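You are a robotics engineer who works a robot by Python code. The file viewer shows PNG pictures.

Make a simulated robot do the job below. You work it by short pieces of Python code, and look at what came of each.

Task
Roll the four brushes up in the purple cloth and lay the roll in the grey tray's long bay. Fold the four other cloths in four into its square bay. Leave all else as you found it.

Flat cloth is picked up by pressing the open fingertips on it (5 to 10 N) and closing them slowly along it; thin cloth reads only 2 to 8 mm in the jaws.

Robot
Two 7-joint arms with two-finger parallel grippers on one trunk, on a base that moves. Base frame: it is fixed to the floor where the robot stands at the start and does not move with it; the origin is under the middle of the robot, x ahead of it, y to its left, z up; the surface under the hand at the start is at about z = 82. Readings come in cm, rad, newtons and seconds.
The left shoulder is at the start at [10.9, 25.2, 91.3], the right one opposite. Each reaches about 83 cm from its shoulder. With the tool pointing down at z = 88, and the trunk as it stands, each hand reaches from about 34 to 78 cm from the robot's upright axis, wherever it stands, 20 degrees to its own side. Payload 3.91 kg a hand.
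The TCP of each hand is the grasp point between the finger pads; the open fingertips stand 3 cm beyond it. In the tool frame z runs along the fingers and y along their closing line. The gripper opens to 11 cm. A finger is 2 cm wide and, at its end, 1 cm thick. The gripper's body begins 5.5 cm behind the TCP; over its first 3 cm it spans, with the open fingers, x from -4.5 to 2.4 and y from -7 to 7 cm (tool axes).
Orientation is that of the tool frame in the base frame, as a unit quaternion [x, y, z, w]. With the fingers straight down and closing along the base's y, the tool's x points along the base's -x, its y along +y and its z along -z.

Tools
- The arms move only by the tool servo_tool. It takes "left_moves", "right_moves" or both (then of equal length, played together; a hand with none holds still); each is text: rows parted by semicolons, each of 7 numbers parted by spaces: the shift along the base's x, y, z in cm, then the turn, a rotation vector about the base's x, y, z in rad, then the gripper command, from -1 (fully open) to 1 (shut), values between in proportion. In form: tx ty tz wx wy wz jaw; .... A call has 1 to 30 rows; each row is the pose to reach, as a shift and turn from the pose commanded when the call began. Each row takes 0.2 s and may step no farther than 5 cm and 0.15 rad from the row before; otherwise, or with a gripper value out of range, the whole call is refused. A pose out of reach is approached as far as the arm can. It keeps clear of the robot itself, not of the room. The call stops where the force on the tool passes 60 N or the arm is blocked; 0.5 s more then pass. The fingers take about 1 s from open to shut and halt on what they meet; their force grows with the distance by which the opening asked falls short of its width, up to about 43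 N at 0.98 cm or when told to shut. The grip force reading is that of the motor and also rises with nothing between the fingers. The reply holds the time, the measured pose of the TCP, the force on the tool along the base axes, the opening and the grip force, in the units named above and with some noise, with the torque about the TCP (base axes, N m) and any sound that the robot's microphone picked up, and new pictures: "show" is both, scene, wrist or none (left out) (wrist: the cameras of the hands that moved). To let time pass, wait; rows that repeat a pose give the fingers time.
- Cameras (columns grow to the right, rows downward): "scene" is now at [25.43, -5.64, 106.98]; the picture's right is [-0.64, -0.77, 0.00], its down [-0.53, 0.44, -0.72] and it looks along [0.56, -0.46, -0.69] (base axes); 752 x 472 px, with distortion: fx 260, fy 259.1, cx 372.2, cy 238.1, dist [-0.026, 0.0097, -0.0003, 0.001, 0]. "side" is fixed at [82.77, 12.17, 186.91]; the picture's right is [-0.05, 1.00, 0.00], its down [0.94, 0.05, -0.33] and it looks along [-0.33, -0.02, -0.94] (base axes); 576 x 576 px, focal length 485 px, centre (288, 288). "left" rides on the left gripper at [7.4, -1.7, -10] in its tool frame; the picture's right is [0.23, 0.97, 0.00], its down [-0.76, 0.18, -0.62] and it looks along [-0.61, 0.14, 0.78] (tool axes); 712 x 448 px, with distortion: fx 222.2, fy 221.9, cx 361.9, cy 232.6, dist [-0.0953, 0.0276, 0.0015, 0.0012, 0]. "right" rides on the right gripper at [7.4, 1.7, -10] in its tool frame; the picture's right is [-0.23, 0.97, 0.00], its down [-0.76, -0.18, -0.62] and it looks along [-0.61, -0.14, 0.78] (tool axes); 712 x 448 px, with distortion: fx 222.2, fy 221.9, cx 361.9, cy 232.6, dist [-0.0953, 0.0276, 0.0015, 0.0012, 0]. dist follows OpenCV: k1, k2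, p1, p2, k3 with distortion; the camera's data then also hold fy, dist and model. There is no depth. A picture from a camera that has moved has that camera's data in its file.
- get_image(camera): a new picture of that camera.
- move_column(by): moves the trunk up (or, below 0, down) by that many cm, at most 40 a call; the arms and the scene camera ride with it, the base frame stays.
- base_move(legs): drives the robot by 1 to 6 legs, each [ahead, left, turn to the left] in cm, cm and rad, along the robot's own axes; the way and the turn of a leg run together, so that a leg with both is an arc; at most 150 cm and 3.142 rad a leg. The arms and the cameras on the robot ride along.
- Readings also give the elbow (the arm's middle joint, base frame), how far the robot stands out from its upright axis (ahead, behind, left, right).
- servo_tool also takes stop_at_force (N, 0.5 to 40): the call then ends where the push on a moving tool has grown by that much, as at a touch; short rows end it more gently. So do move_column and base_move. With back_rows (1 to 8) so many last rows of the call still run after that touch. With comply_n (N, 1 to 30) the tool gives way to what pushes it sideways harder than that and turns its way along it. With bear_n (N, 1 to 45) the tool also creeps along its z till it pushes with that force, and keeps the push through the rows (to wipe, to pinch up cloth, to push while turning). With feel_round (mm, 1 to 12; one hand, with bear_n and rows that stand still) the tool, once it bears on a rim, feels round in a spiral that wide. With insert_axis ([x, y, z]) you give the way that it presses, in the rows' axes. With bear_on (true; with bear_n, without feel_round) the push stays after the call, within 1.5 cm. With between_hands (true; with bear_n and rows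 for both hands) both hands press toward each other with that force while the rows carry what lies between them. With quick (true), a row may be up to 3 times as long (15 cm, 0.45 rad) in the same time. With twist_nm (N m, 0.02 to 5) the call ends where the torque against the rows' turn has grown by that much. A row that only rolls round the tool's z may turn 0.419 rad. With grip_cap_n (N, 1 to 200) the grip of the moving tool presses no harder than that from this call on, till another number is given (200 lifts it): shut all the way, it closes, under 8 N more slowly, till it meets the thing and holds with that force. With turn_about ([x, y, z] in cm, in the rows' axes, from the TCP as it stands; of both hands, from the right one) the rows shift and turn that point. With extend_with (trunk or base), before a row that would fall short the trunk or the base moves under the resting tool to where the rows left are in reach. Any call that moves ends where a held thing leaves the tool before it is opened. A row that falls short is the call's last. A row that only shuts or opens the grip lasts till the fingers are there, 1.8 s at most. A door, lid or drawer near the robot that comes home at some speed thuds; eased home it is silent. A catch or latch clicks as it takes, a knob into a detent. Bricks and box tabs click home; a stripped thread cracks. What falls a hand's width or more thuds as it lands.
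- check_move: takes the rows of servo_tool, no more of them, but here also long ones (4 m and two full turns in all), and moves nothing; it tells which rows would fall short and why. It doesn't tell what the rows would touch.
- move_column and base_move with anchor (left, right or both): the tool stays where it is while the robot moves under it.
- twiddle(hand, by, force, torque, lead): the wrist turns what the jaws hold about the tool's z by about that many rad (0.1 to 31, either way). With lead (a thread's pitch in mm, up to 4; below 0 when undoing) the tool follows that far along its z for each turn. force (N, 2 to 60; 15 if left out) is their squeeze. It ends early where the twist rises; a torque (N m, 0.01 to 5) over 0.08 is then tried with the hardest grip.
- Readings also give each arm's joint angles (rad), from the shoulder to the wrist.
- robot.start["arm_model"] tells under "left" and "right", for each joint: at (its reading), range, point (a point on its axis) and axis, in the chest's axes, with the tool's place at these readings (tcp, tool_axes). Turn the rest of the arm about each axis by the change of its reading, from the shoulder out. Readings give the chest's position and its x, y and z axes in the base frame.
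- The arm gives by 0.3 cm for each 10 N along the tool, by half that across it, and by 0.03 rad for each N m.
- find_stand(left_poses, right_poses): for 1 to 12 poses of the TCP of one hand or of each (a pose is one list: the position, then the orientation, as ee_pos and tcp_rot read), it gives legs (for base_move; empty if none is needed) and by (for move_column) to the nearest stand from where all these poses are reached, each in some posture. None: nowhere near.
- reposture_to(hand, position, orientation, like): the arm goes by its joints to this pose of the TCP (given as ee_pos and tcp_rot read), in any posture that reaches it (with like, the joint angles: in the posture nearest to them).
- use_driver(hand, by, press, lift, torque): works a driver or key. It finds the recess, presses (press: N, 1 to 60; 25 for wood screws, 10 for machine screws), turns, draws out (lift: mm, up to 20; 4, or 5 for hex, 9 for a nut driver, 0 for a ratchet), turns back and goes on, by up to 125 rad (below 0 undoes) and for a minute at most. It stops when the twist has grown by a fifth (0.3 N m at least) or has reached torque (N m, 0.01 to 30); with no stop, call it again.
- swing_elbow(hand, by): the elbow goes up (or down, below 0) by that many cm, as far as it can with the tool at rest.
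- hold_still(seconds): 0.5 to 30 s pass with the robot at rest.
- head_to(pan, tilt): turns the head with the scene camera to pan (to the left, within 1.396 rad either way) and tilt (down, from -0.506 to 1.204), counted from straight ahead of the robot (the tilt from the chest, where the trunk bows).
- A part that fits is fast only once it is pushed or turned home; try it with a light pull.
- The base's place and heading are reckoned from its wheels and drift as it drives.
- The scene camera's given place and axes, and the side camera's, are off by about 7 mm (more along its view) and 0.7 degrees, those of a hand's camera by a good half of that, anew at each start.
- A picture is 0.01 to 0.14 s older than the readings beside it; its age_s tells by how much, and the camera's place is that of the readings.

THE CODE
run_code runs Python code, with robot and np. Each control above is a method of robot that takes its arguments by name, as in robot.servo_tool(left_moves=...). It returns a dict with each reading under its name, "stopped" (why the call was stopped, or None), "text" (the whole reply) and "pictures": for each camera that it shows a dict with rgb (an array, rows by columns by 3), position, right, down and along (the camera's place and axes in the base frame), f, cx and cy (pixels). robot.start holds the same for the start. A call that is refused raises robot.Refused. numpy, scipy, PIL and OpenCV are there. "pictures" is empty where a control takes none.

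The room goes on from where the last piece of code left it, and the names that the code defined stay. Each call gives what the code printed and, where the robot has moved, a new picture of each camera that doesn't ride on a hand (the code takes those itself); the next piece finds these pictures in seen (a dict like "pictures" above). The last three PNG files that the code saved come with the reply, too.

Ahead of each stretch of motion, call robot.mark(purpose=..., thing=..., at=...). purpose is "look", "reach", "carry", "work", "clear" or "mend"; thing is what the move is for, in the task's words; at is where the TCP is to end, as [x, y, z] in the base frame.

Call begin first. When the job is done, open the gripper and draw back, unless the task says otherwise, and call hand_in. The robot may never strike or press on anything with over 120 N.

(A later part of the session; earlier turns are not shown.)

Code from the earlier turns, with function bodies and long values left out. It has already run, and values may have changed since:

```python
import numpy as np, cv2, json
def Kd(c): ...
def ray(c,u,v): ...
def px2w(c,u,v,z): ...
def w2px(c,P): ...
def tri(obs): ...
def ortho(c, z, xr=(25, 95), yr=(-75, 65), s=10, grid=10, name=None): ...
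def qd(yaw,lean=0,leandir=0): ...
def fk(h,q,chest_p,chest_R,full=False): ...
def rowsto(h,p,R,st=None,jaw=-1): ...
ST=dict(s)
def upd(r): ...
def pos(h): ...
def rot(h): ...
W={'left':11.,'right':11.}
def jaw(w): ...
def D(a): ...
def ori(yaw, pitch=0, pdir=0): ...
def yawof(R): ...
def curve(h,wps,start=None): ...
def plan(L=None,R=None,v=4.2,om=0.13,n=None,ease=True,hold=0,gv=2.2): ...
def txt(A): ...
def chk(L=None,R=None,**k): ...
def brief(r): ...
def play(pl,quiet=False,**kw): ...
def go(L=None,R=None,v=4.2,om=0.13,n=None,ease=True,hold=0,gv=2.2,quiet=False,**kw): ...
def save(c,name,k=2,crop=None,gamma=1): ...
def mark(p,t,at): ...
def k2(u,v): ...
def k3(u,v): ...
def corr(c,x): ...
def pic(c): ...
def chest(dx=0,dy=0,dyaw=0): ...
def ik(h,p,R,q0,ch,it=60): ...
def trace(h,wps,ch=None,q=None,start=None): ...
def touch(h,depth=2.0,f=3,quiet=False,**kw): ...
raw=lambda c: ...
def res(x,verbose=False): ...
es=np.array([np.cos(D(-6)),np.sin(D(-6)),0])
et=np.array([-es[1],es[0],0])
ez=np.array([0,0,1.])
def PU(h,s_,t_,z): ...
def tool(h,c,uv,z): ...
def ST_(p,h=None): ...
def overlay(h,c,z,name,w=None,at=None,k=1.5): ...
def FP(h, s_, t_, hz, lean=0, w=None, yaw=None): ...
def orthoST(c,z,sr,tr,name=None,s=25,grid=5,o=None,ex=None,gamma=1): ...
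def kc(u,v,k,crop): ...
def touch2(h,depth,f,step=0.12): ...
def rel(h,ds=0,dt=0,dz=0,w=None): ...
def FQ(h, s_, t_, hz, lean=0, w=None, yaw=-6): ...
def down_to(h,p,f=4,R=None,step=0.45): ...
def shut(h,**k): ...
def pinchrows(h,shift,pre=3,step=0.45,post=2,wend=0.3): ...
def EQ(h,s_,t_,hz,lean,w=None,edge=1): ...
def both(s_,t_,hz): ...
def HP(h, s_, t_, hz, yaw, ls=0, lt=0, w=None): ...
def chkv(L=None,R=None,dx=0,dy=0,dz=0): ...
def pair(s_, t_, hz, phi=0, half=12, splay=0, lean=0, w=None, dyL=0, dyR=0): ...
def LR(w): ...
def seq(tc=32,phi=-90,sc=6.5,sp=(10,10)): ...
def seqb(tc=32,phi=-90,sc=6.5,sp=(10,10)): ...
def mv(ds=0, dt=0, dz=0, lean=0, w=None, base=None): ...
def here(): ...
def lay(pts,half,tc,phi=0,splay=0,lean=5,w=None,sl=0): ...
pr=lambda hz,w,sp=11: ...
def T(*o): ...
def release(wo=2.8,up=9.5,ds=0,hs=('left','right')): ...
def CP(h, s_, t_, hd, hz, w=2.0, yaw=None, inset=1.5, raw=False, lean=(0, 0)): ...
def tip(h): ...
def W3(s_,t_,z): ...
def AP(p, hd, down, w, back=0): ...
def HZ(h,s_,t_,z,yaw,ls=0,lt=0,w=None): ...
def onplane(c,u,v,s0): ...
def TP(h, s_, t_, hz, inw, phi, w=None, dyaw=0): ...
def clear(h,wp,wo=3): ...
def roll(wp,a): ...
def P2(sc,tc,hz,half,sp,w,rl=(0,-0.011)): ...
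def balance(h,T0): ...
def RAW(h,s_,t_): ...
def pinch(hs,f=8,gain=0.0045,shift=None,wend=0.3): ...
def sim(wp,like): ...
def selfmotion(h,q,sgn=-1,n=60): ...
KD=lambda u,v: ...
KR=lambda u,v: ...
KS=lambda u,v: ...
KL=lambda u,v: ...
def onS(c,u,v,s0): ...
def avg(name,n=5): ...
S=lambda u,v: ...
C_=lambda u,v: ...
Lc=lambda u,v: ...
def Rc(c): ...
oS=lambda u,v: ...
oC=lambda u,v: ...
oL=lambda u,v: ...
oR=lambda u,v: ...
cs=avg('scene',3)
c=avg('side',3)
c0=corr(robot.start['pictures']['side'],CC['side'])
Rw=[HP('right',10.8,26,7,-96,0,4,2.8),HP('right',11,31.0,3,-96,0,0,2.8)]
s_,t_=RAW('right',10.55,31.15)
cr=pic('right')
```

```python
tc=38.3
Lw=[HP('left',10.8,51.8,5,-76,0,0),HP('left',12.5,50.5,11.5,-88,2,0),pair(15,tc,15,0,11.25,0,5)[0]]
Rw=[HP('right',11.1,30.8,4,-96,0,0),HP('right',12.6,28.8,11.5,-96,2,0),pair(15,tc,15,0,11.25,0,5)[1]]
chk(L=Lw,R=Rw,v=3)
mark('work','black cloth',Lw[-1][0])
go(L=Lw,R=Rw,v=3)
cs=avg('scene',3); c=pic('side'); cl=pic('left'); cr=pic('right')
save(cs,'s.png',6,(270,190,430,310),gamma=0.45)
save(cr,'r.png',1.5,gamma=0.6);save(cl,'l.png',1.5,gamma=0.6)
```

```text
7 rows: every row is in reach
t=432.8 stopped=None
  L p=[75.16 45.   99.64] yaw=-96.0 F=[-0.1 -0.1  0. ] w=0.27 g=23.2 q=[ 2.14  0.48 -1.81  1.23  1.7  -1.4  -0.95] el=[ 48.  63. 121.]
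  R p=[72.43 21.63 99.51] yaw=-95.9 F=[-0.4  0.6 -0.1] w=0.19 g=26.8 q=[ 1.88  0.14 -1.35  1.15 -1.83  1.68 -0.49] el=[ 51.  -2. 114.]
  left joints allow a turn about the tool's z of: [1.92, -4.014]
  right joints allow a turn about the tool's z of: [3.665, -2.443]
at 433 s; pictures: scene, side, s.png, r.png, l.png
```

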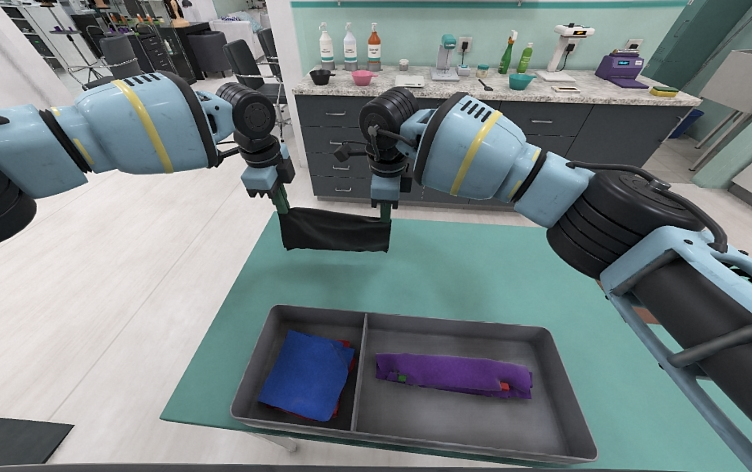

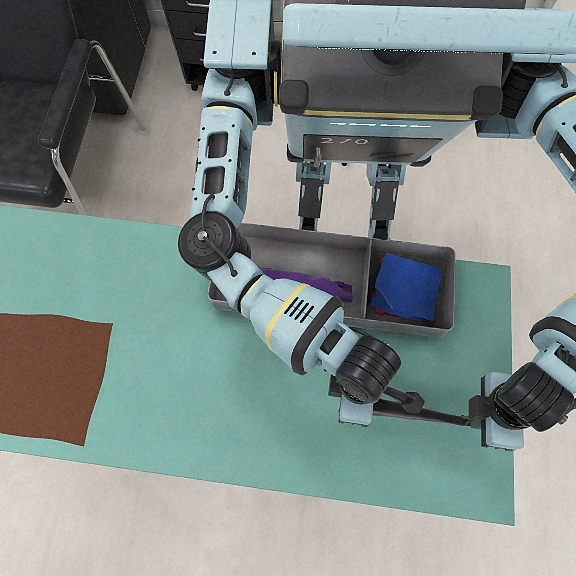

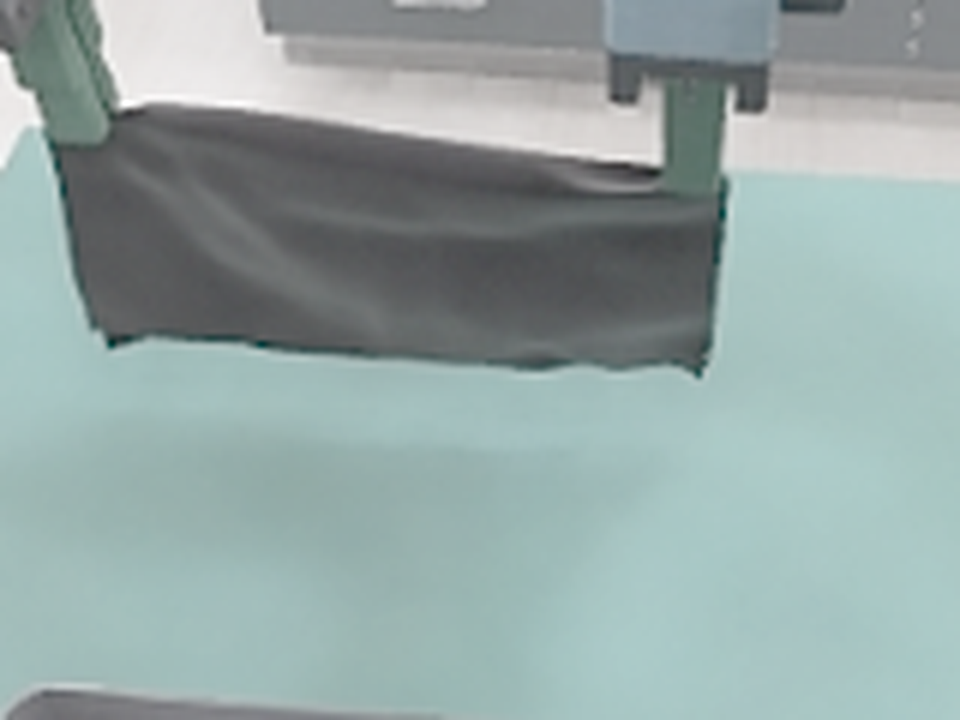

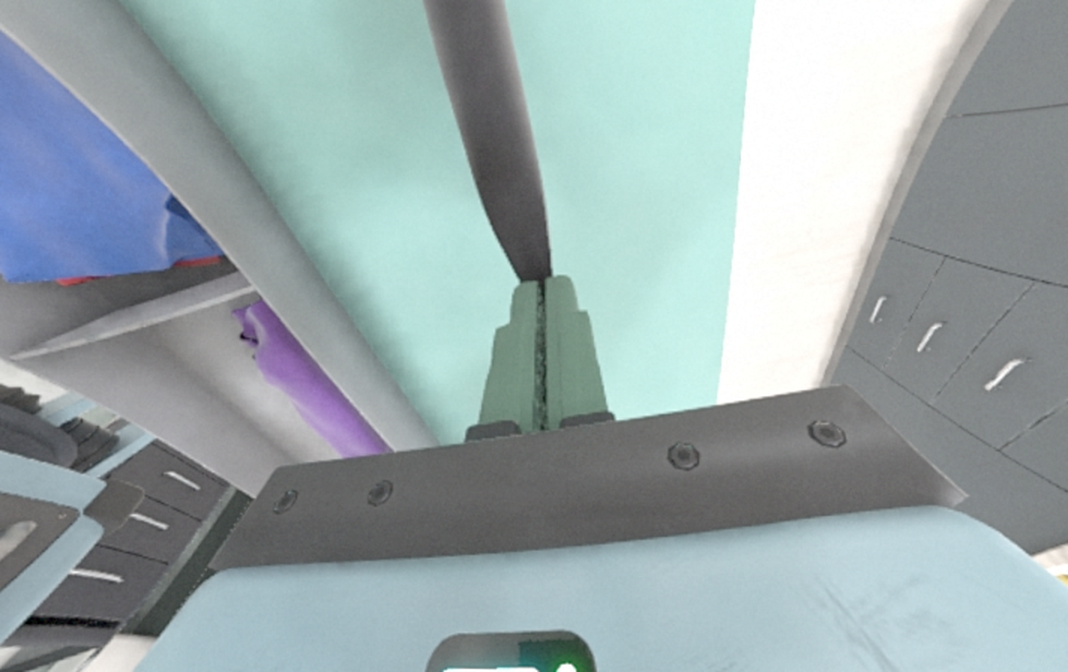

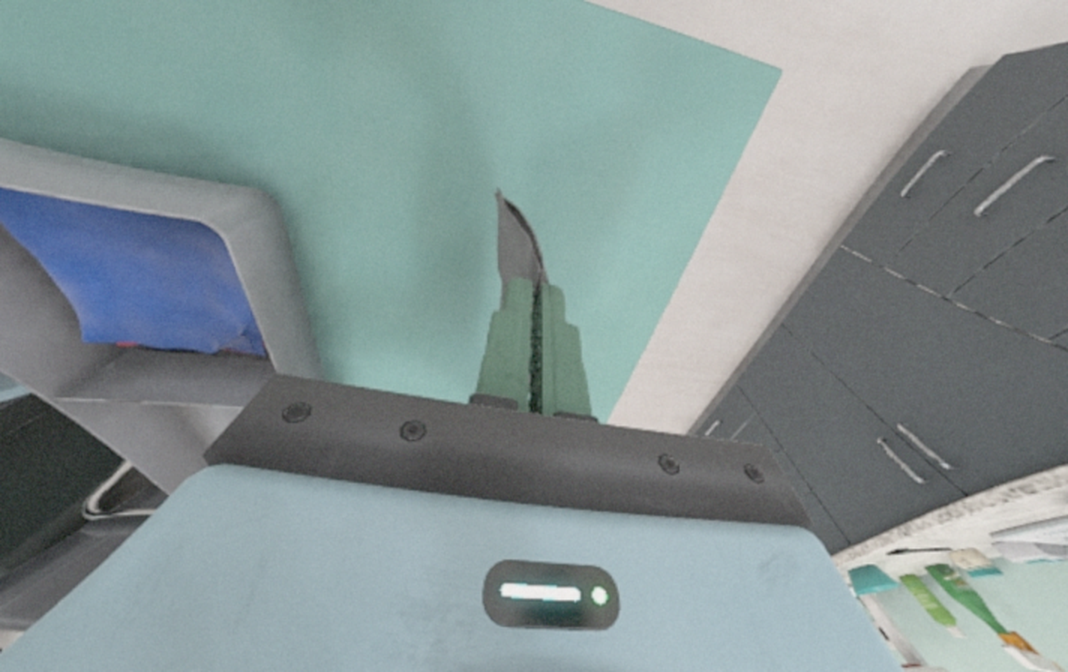

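```python
w=lay([(15.1,11.9),(12.3,9.9),(7.9,6.0),(4.5,3.0),(2.6,1.1)],11.25,38.0)
print([(clear('left',a),clear('right',b)) for a,b in w])
chk(**LR(w),v=2)
mark('work','black cloth',w[-1][0][0])
go(**LR(w),v=2)
c=avg('side',3); cs=avg('scene',3); cl=pic('left'); cr=pic('right')
orthoST(c,82,(-5,22),(20,56),'a.png',s=28,gamma=0.55)
save(cr,'r.png',1.5,gamma=0.6);save(cl,'l.png',1.5,gamma=0.6)
```

```text
[(np.float64(16.17), np.float64(16.23)), (np.float64(12.79), np.float64(12.84)), (np.float64(7.42), np.float64(7.43)), (np.float64(3.76), np.float64(3.74)), (np.float64(1.74), np.float64(1.69))]
12 rows: every row is in reach
t=436.8 stopped=None
  L p=[62.69 46.05 85.81] yaw=-96.1 F=[-0.5 -0.5  1.6] w=0.27 g=23.8 q=[ 2.    0.71 -1.97  1.78  1.42 -1.14 -0.57] el=[ 45.  70. 116.]
  R p=[60.   22.61 85.81] yaw=-96.2 F=[0.  1.  0.7] w=0.19 g=26.9 q=[ 1.62  0.28 -1.5   1.65 -2.    1.56 -0.11] el=[ 49.  -7. 106.]
  left joints allow a turn about the tool's z of: [2.443, -3.665]
  right joints allow a turn about the tool's z of: [3.491, -2.967]
at 437 s; pictures: scene, side, a.png, r.png, l.png
```

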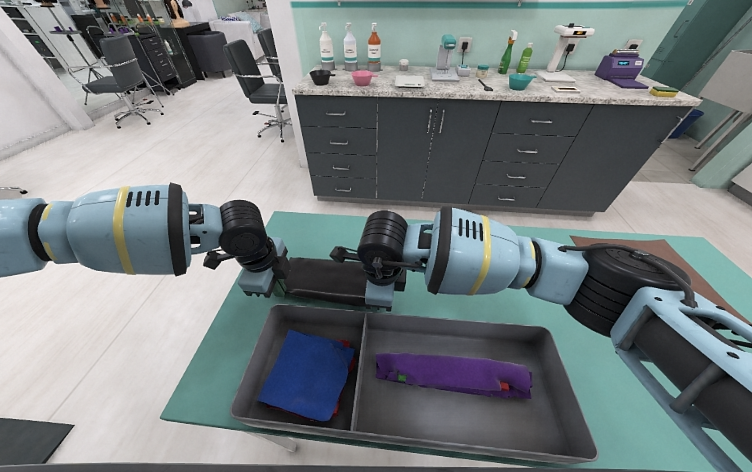

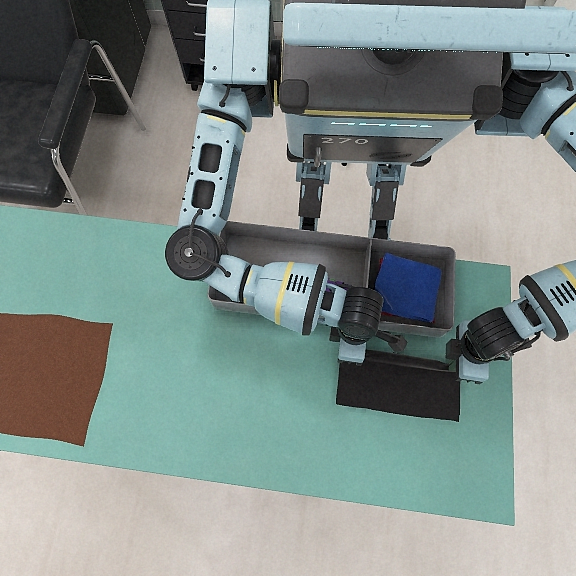

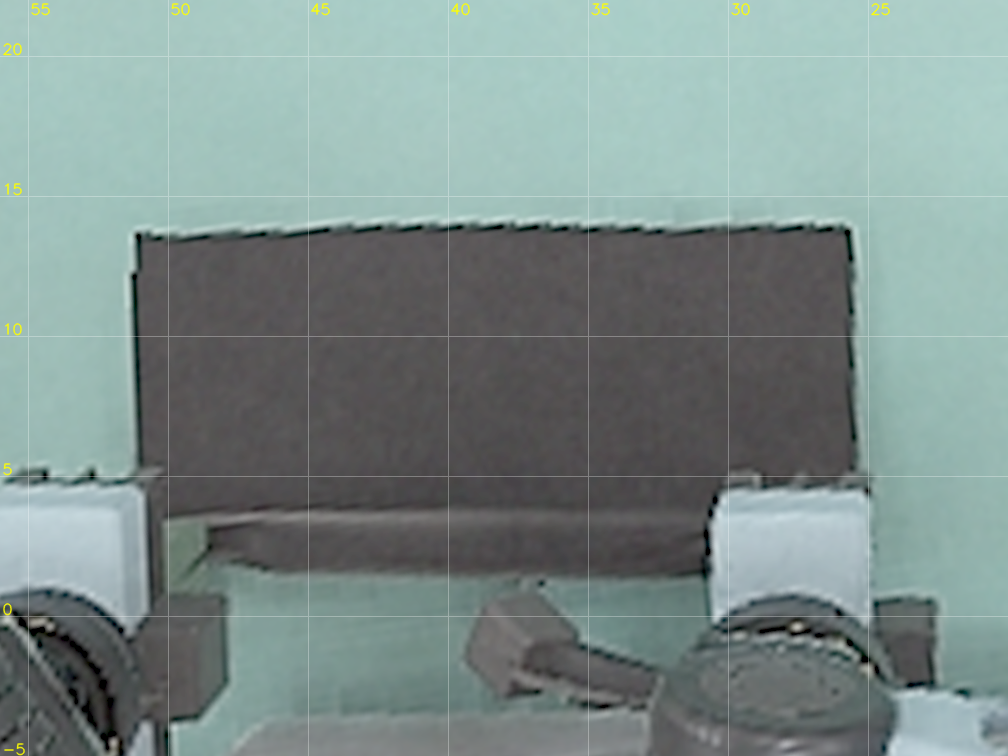

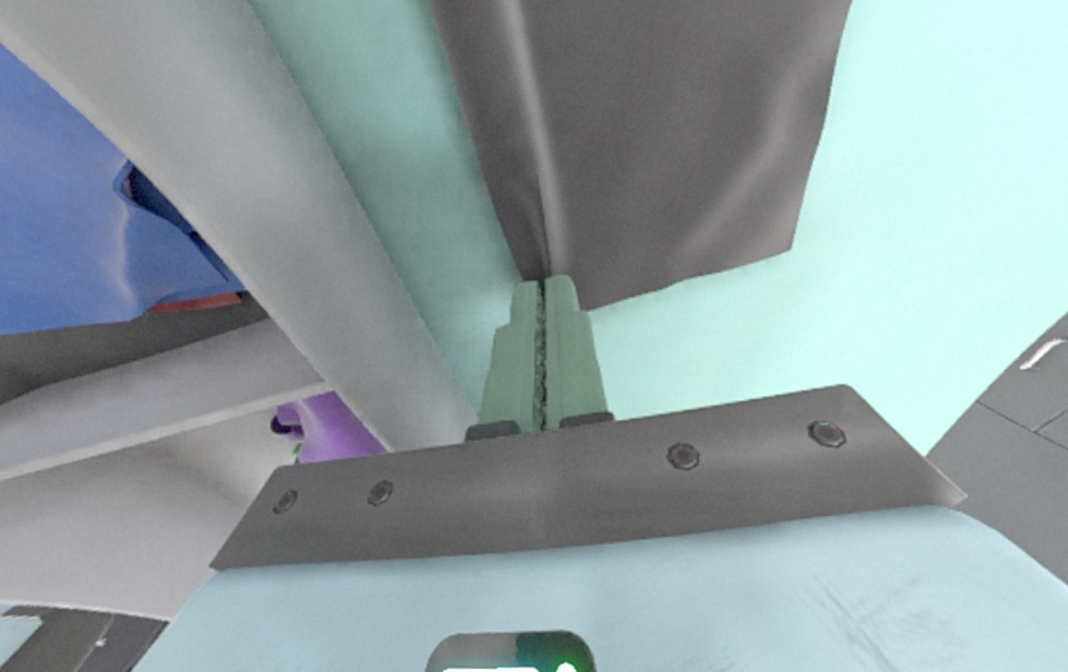

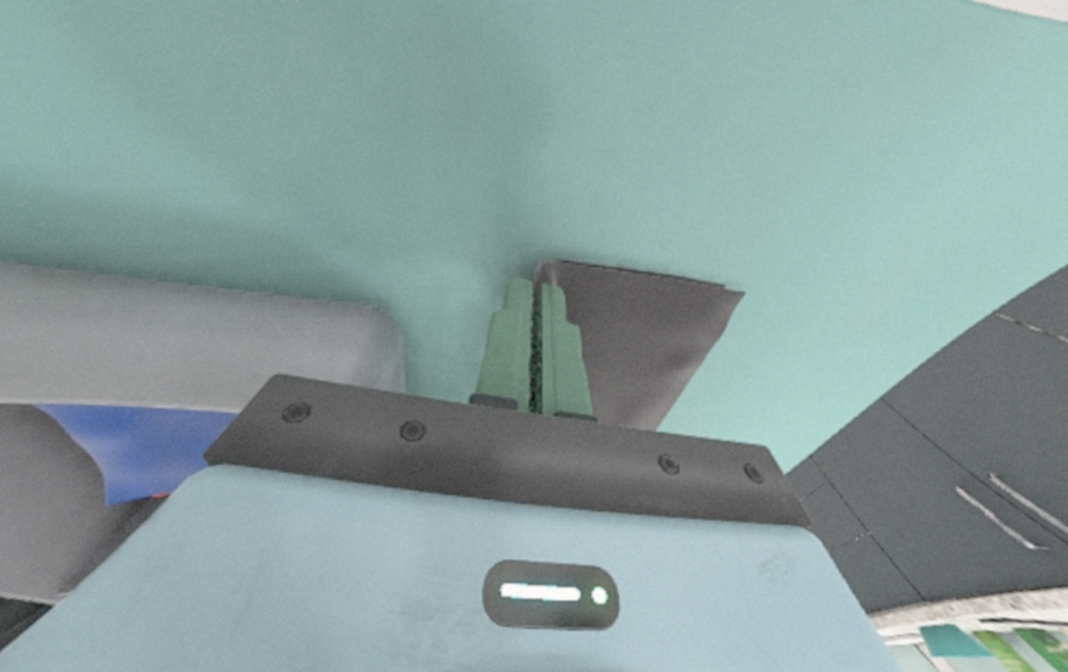

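```python
b0=here()
sp=(13,12)
w=[mv(0,0,0,0,1.5,b0),mv(0,0,0.3,0,2.8,b0),mv(0,0,3,0,2.8,b0),pair(5.5,38.2,7,-12,10.6,(3,3),3,3.2),pair(7.2,38.3,7,-48,8.0,(9,9),0,4.0),P2(7.1,38.3,2.6,4.05,sp,4.0)]
wd=P2(7.1,38.3,0,3.9,sp,4.0)
print([(clear('left',a,4),clear('right',b,4)) for a,b in w+[wd]])
r=chk(**LR(w+[wd]),v=3.5,gv=1.3)
```

```text
[(np.float64(1.21), np.float64(1.13)), (np.float64(1.22), np.float64(1.15)), (np.float64(1.46), np.float64(1.41)), (np.float64(7.04), np.float64(3.24)), (np.float64(13.3), np.float64(2.57)), (np.float64(12.5), np.float64(3.15)), (np.float64(11.57), np.float64(0.55))]
18 rows: every row is in reach
at 437 s; pictures: scene, side
```

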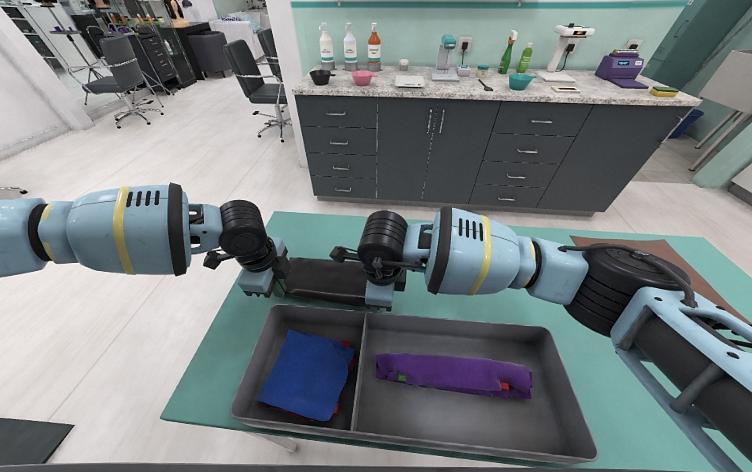

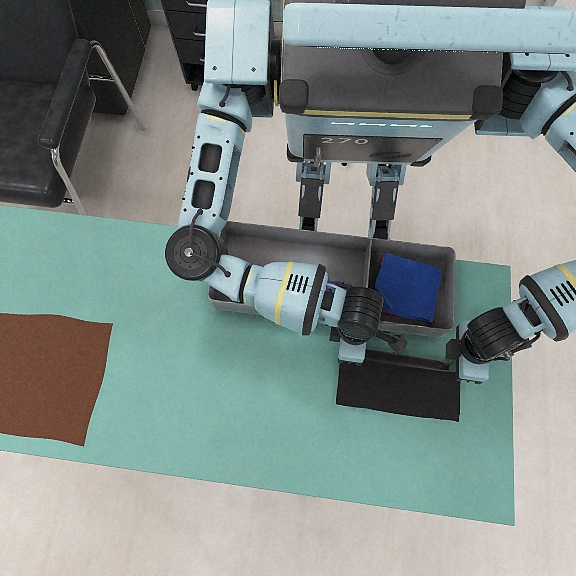

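```python
sp=(14.5,9.5)
w=[mv(0,0,0,0,1.5,b0),mv(0,0,0.3,0,2.8,b0),mv(0,0,3,0,2.8,b0),pair(5.5,38.2,7,-12,10.6,(3,3),3,3.2),pair(7.2,38.3,7,-48,8.0,(10,8),0,4.0),P2(7.1,38.3,2.6,4.05,sp,4.0)]
wd=P2(7.1,38.3,0,3.9,sp,4.0)
print([(clear('left',a,4),clear('right',b,4)) for a,b in w+[wd]])
r=chk(**LR(w+[wd]),v=3.5,gv=1.3)
if 'every row' in r['text']:
    mark('reach','black cloth',wd[0][0])
    go(**LR(w),v=3.5,gv=1.3)
    cl=avg('left',3); cr=avg('right',3); c=pic('side')
    orthoST(cl,82,(-3,19),(22,55),'l.png',s=32,gamma=0.55); orthoST(cr,82,(-3,19),(22,55),'r.png',s=32,gamma=0.6)
    orthoST(c,82,(-3,19),(22,55),'a.png',s=32,gamma=0.55)
    print(ST_(tip('left')),ST_(tip('right')))
```

```text
[(np.float64(1.21), np.float64(1.13)), (np.float64(1.22), np.float64(1.15)), (np.float64(1.46), np.float64(1.41)), (np.float64(7.04), np.float64(3.24)), (np.float64(13.33), np.float64(2.6)), (np.float64(12.75), np.float64(3.41)), (np.float64(11.82), np.float64(0.83))]
18 rows: every row is in reach
t=441.5 stopped=None
  L p=[71.16 34.23 87.07] yaw=174.2 F=[0.4 0.2 0.4] w=3.91 g=0.0 q=[ 1.87  0.11 -1.78  0.81  1.78 -1.54 -2.55] el=[ 51.  51. 113.]
  R p=[61.54 34.17 87.34] yaw=174.0 F=[-0.7  0.   0.3] w=3.91 g=0.1 q=[ 1.55 -0.08 -1.35  1.31 -2.21  1.67  1.41] el=[ 48.   6. 104.]
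  left joints allow a turn about the tool's z of: [0.349, -5.76]
  right joints allow a turn about the tool's z of: [1.92, -4.538]
[11.1  39.19 84.16] [ 2.75 38.11 84.38]
at 442 s; pictures: scene, side, l.png, r.png, a.png
```

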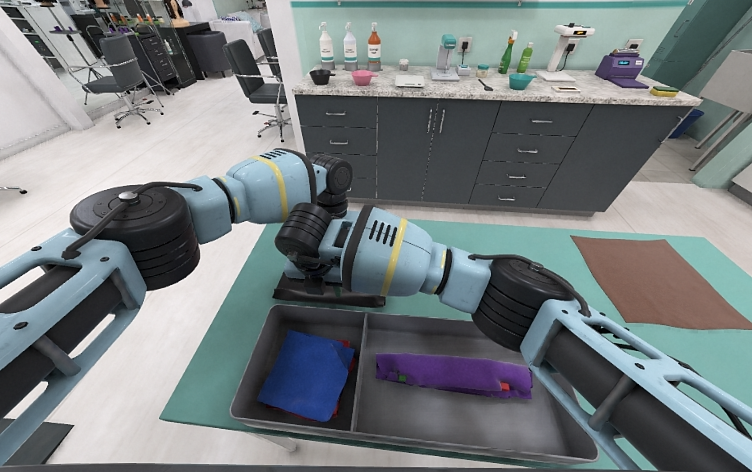

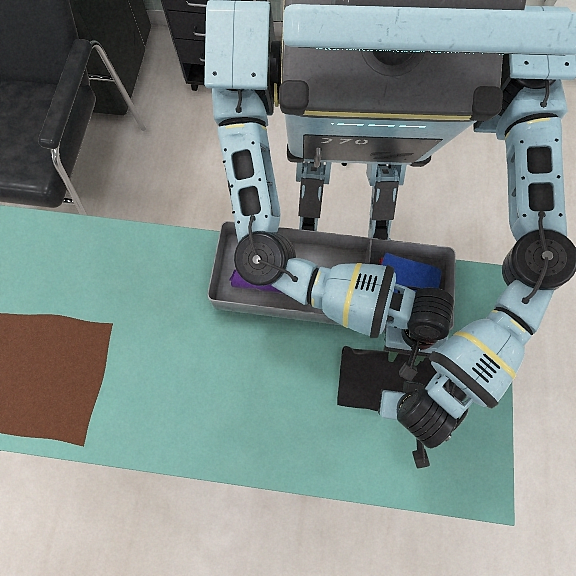

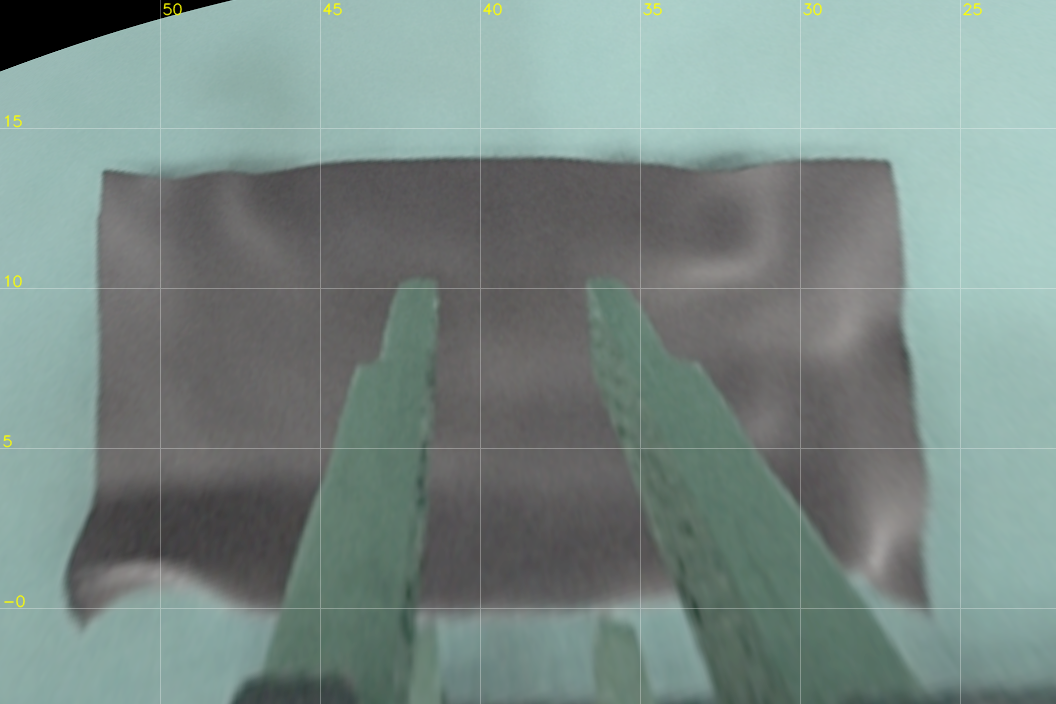

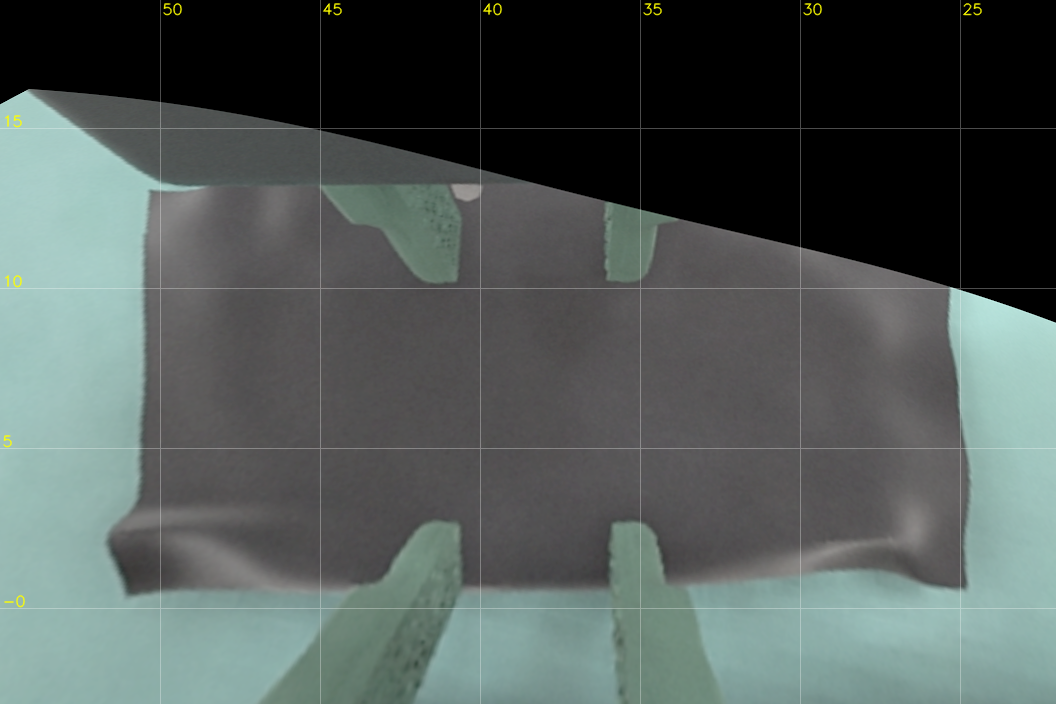

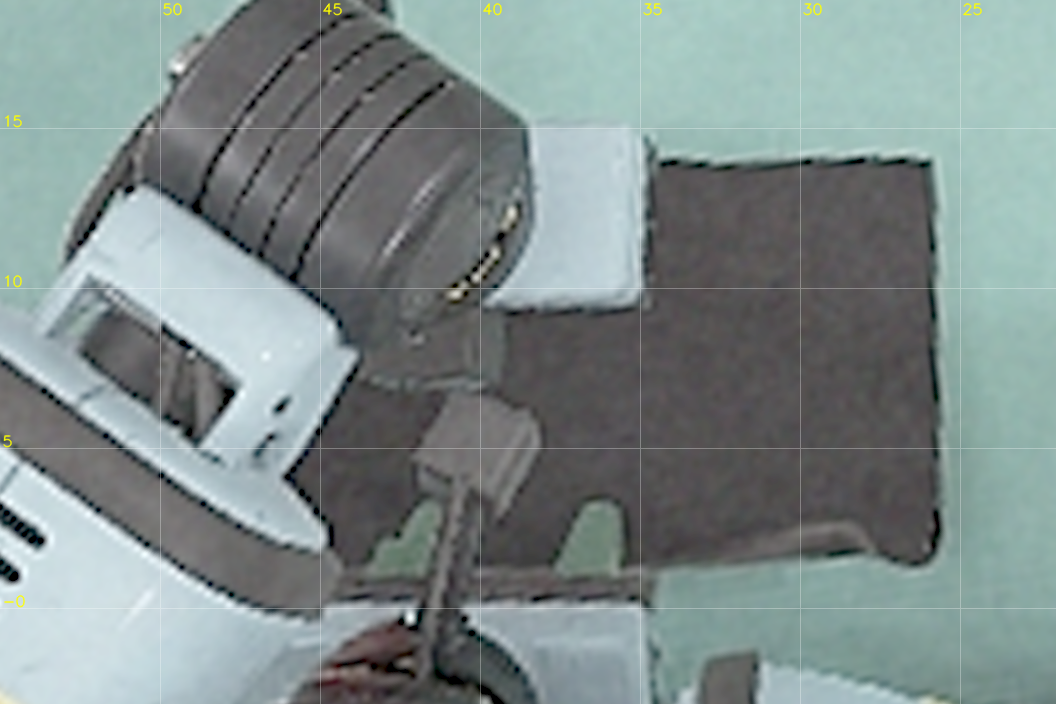

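```python
a,b=P2(7.1,38.3,0.7,4.05,sp,4.0)
def at_raw(wp,s_,t_,w):
    p,R,_=wp; q=ST_(p+R.apply([0,0,3])); return (p+(s_-q[0])*es+(t_-q[1])*et,R,w)
a=at_raw(a,10.85,39.3,4.8); b=at_raw(b,2.9,37.8,4.3)
print(clear('right',(b[0]-0.7*ez,b[1],4),4.3))
r=chk(L=[a],R=[b],v=2)
mark('reach','black cloth',a[0])
go(L=[a],R=[b],v=2,quiet=True)
pinch(['left','right'],f=9.5)
cl=avg('left',3); cr=avg('right',3); c=pic('side')
orthoST(cl,82,(-3,19),(22,55),'l.png',s=32,gamma=0.55); orthoST(cr,82,(-3,19),(22,55),'r.png',s=32,gamma=0.6)
orthoST(c,82,(-3,19),(22,55),'a.png',s=32,gamma=0.55)
print(ST_(tip('left'),'left'),ST_(tip('right'),'right'))
```

```text
0.84
1 rows: every row is in reach
left F [1.3, 0.7, 10.0] load centre -1.65 roll -0.0064
right F [-1.2, -1.1, 5.1] load centre -2.49 roll -0.0106
Traceback (most recent call last):
  File "code158", line 9, in <module>
    pinch(['left','right'],f=9.5)
    ~~~~~^^^^^^^^^^^^^^^^^^^^^^^^
  File "code113", line 8, in pinch
    return play(A,bear_n=f)
  File "code5", line 61, in play
    r=upd(robot.servo_tool(**args,**kw)); LOG.append(r['text'])
          ~~~~~~~~~~~~~~~~^^^^^^^^^^^^^
Refused: give rows for one hand, or as many for the one as for the other
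at 443 s; pictures: scene, side
```

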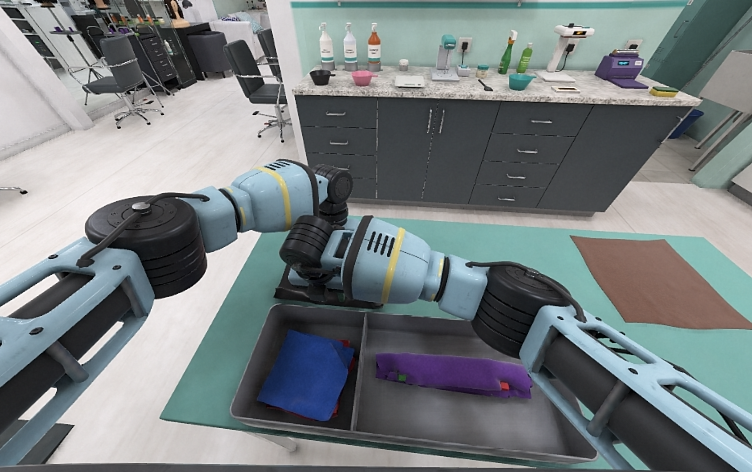

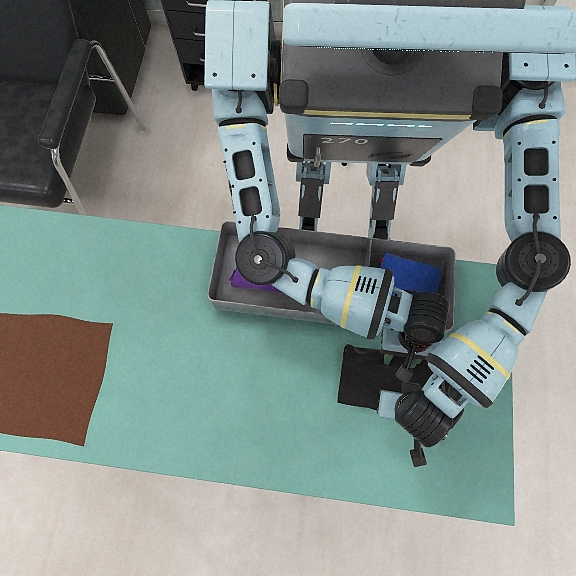

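```python
def pinch2(hs,f=8,gain=0.0045,rolls=None,press=True,step=0.42):
    T0={h:np.array(ST[h+'_torque']) for h in hs}
    if press: play({h:np.array([rel(h)]*3) for h in hs},bear_n=f,quiet=True)
    n=int(np.ceil((max(W[h] for h in hs)-1.1)/step)); A={}
    for h in hs:
        off,ax=balance(h,T0[h]); a=np.clip(gain*off/(W[h]/2+.5)*2.5,-.016,.016) if rolls is None else rolls[h]
        print(h,'F',ST[h+'_wrist_force'],'load centre',round(off,2),'roll',round(a,4))
        ws=list(np.linspace(W[h],1.1,n+1))+[0,0]
        A[h]=np.array([[0,0,0,*(a*ax),w_] for w_ in ws])
    return play(A,bear_n=f)
mark('work','black cloth',pos('left'))
pinch2(['left','right'],f=9.5,rolls={'left':-0.0064,'right':-0.0106},press=False)
cl=avg('left',3); cr=avg('right',3); c=pic('side')
orthoST(cl,82,(-3,19),(22,55),'l.png',s=32,gamma=0.55); orthoST(cr,82,(-3,19),(22,55),'r.png',s=32,gamma=0.6)
orthoST(c,82,(-3,19),(22,55),'a.png',s=32,gamma=0.55)
print(ST_(tip('left'),'left'),ST_(tip('right'),'right'))
```

```text
left F [1.3, 0.7, 10.0] load centre 0.24 roll -0.0064
right F [-1.2, -1.1, 5.1] load centre -0.75 roll -0.0106
t=449.6 stopped=None
  L p=[70.77 34.29 84.98] yaw=174.0 F=[1.1 0.  8.8] w=0.27 g=24.6 q=[ 1.82  0.1  -1.77  0.79  1.75 -1.52 -2.57] el=[ 51.  51. 111.]
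  R p=[61.72 33.82 84.92] yaw=174.0 F=[-1.  -1.8 10.3] w=0.30 g=27.0 q=[ 1.52 -0.08 -1.38  1.28 -2.24  1.62  1.4 ] el=[ 48.   5. 103.]
  left_mean force: [0.47, 0.52, 9.53]
  right_mean force: [-0.59, -1.15, 9.54]
  left joints allow a turn about the tool's z of: [0.349, -5.585]
  right joints allow a turn about the tool's z of: [1.92, -4.538]
[10.78 38.41 82.08] [ 3.34 38.02 81.96]
at 450 s; pictures: scene, side, l.png, r.png, a.png
```

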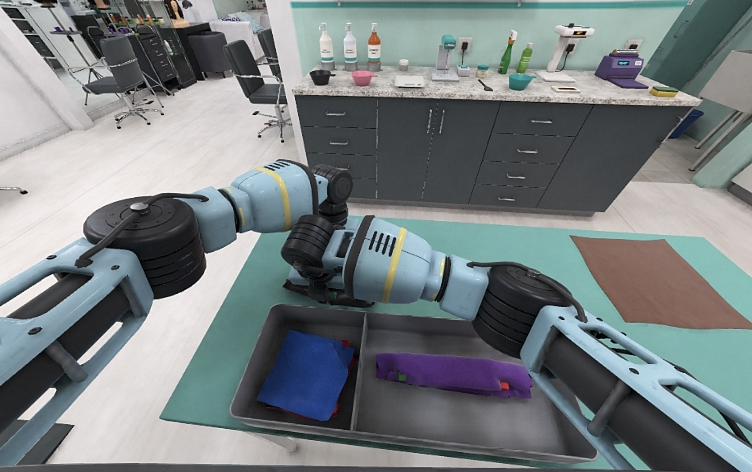

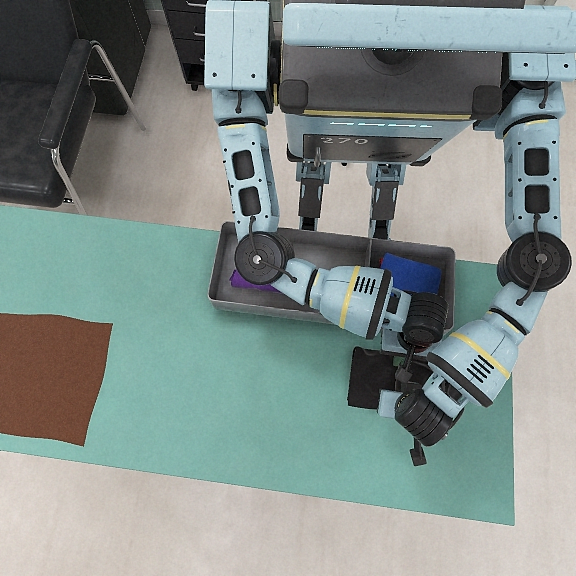

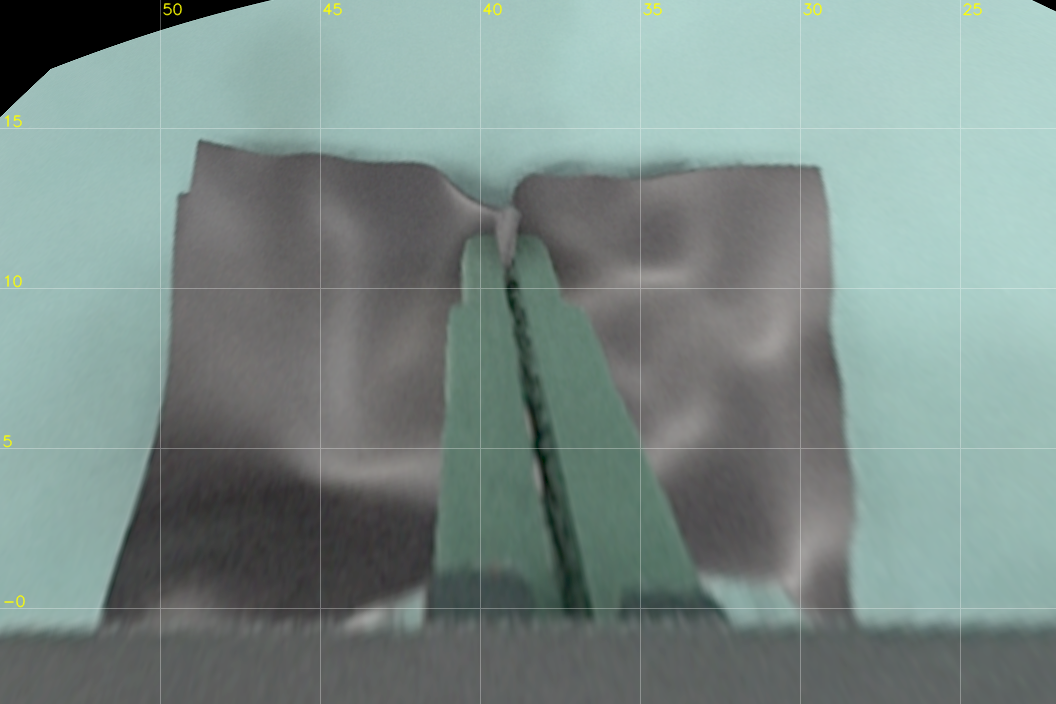

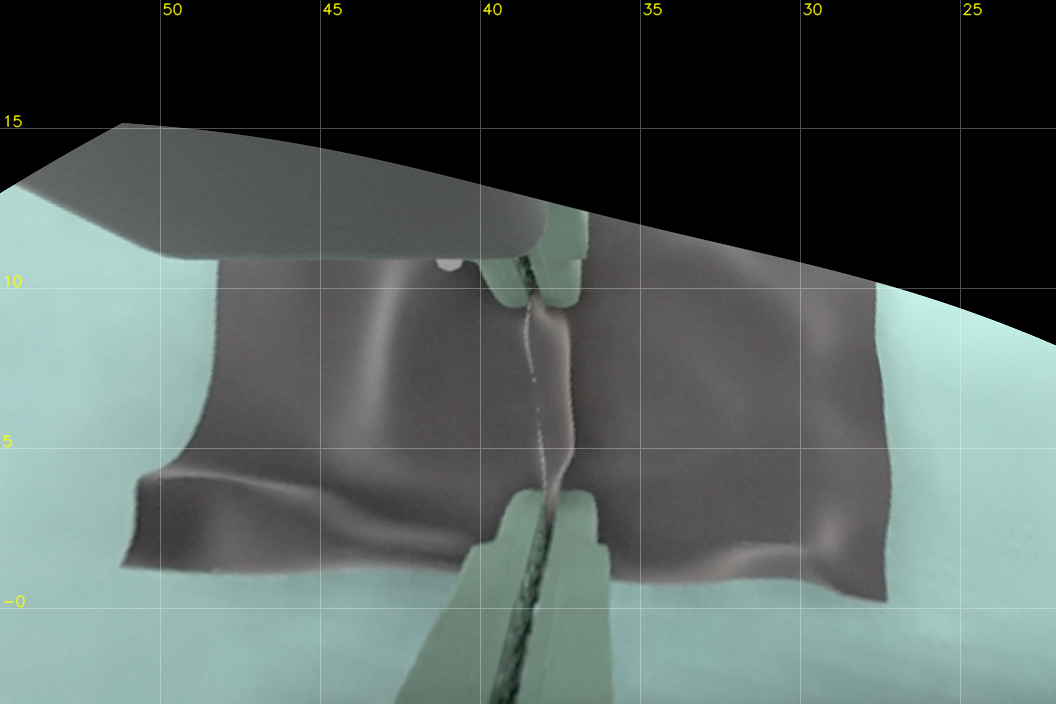

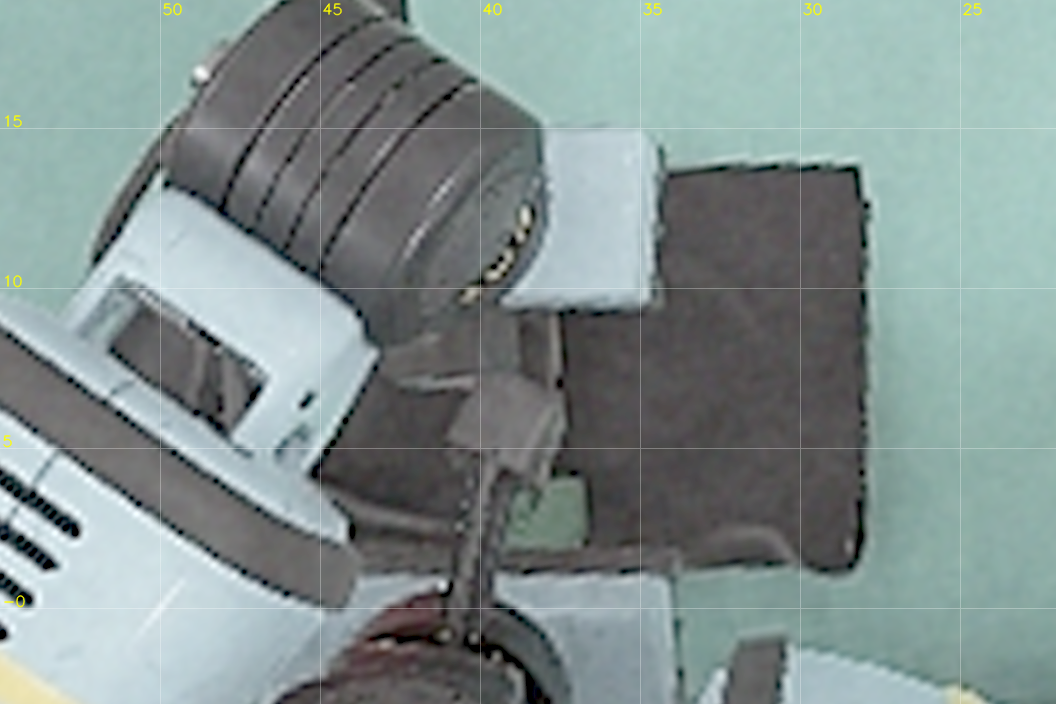

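```python
sp2=(13.5,10.5)
w=[pair(7.1,38.2,5,-93,3.68,(14.5,9.5))]
mark('work','black cloth',w[0][0][0])
r=chk(**LR(w),v=2)
go(**LR(w),v=2)
cl=avg('left',3); cr=avg('right',3); cs=pic('scene')
save(cl,'l.png',4,(230,100,490,300),gamma=0.55); save(cr,'r.png',4,(230,60,490,300),gamma=0.6)
```

```text
4 rows: every row is in reach
t=450.9 stopped=None
  L p=[70.67 33.94 89.05] yaw=171.0 F=[0.5 0.4 0.3] w=0.27 g=23.8 q=[ 1.89  0.13 -1.74  0.87  1.75 -1.59 -2.56] el=[ 51.  52. 113.]
  R p=[61.93 34.23 89.4 ] yaw=171.2 F=[-0.3 -0.1  0. ] w=0.30 g=26.3 q=[ 1.58 -0.09 -1.33  1.32 -2.2   1.7   1.45] el=[ 49.   6. 105.]
  left joints allow a turn about the tool's z of: [0.349, -5.585]
  right joints allow a turn about the tool's z of: [1.92, -4.538]
at 451 s; pictures: scene, side, l.png, r.png
```

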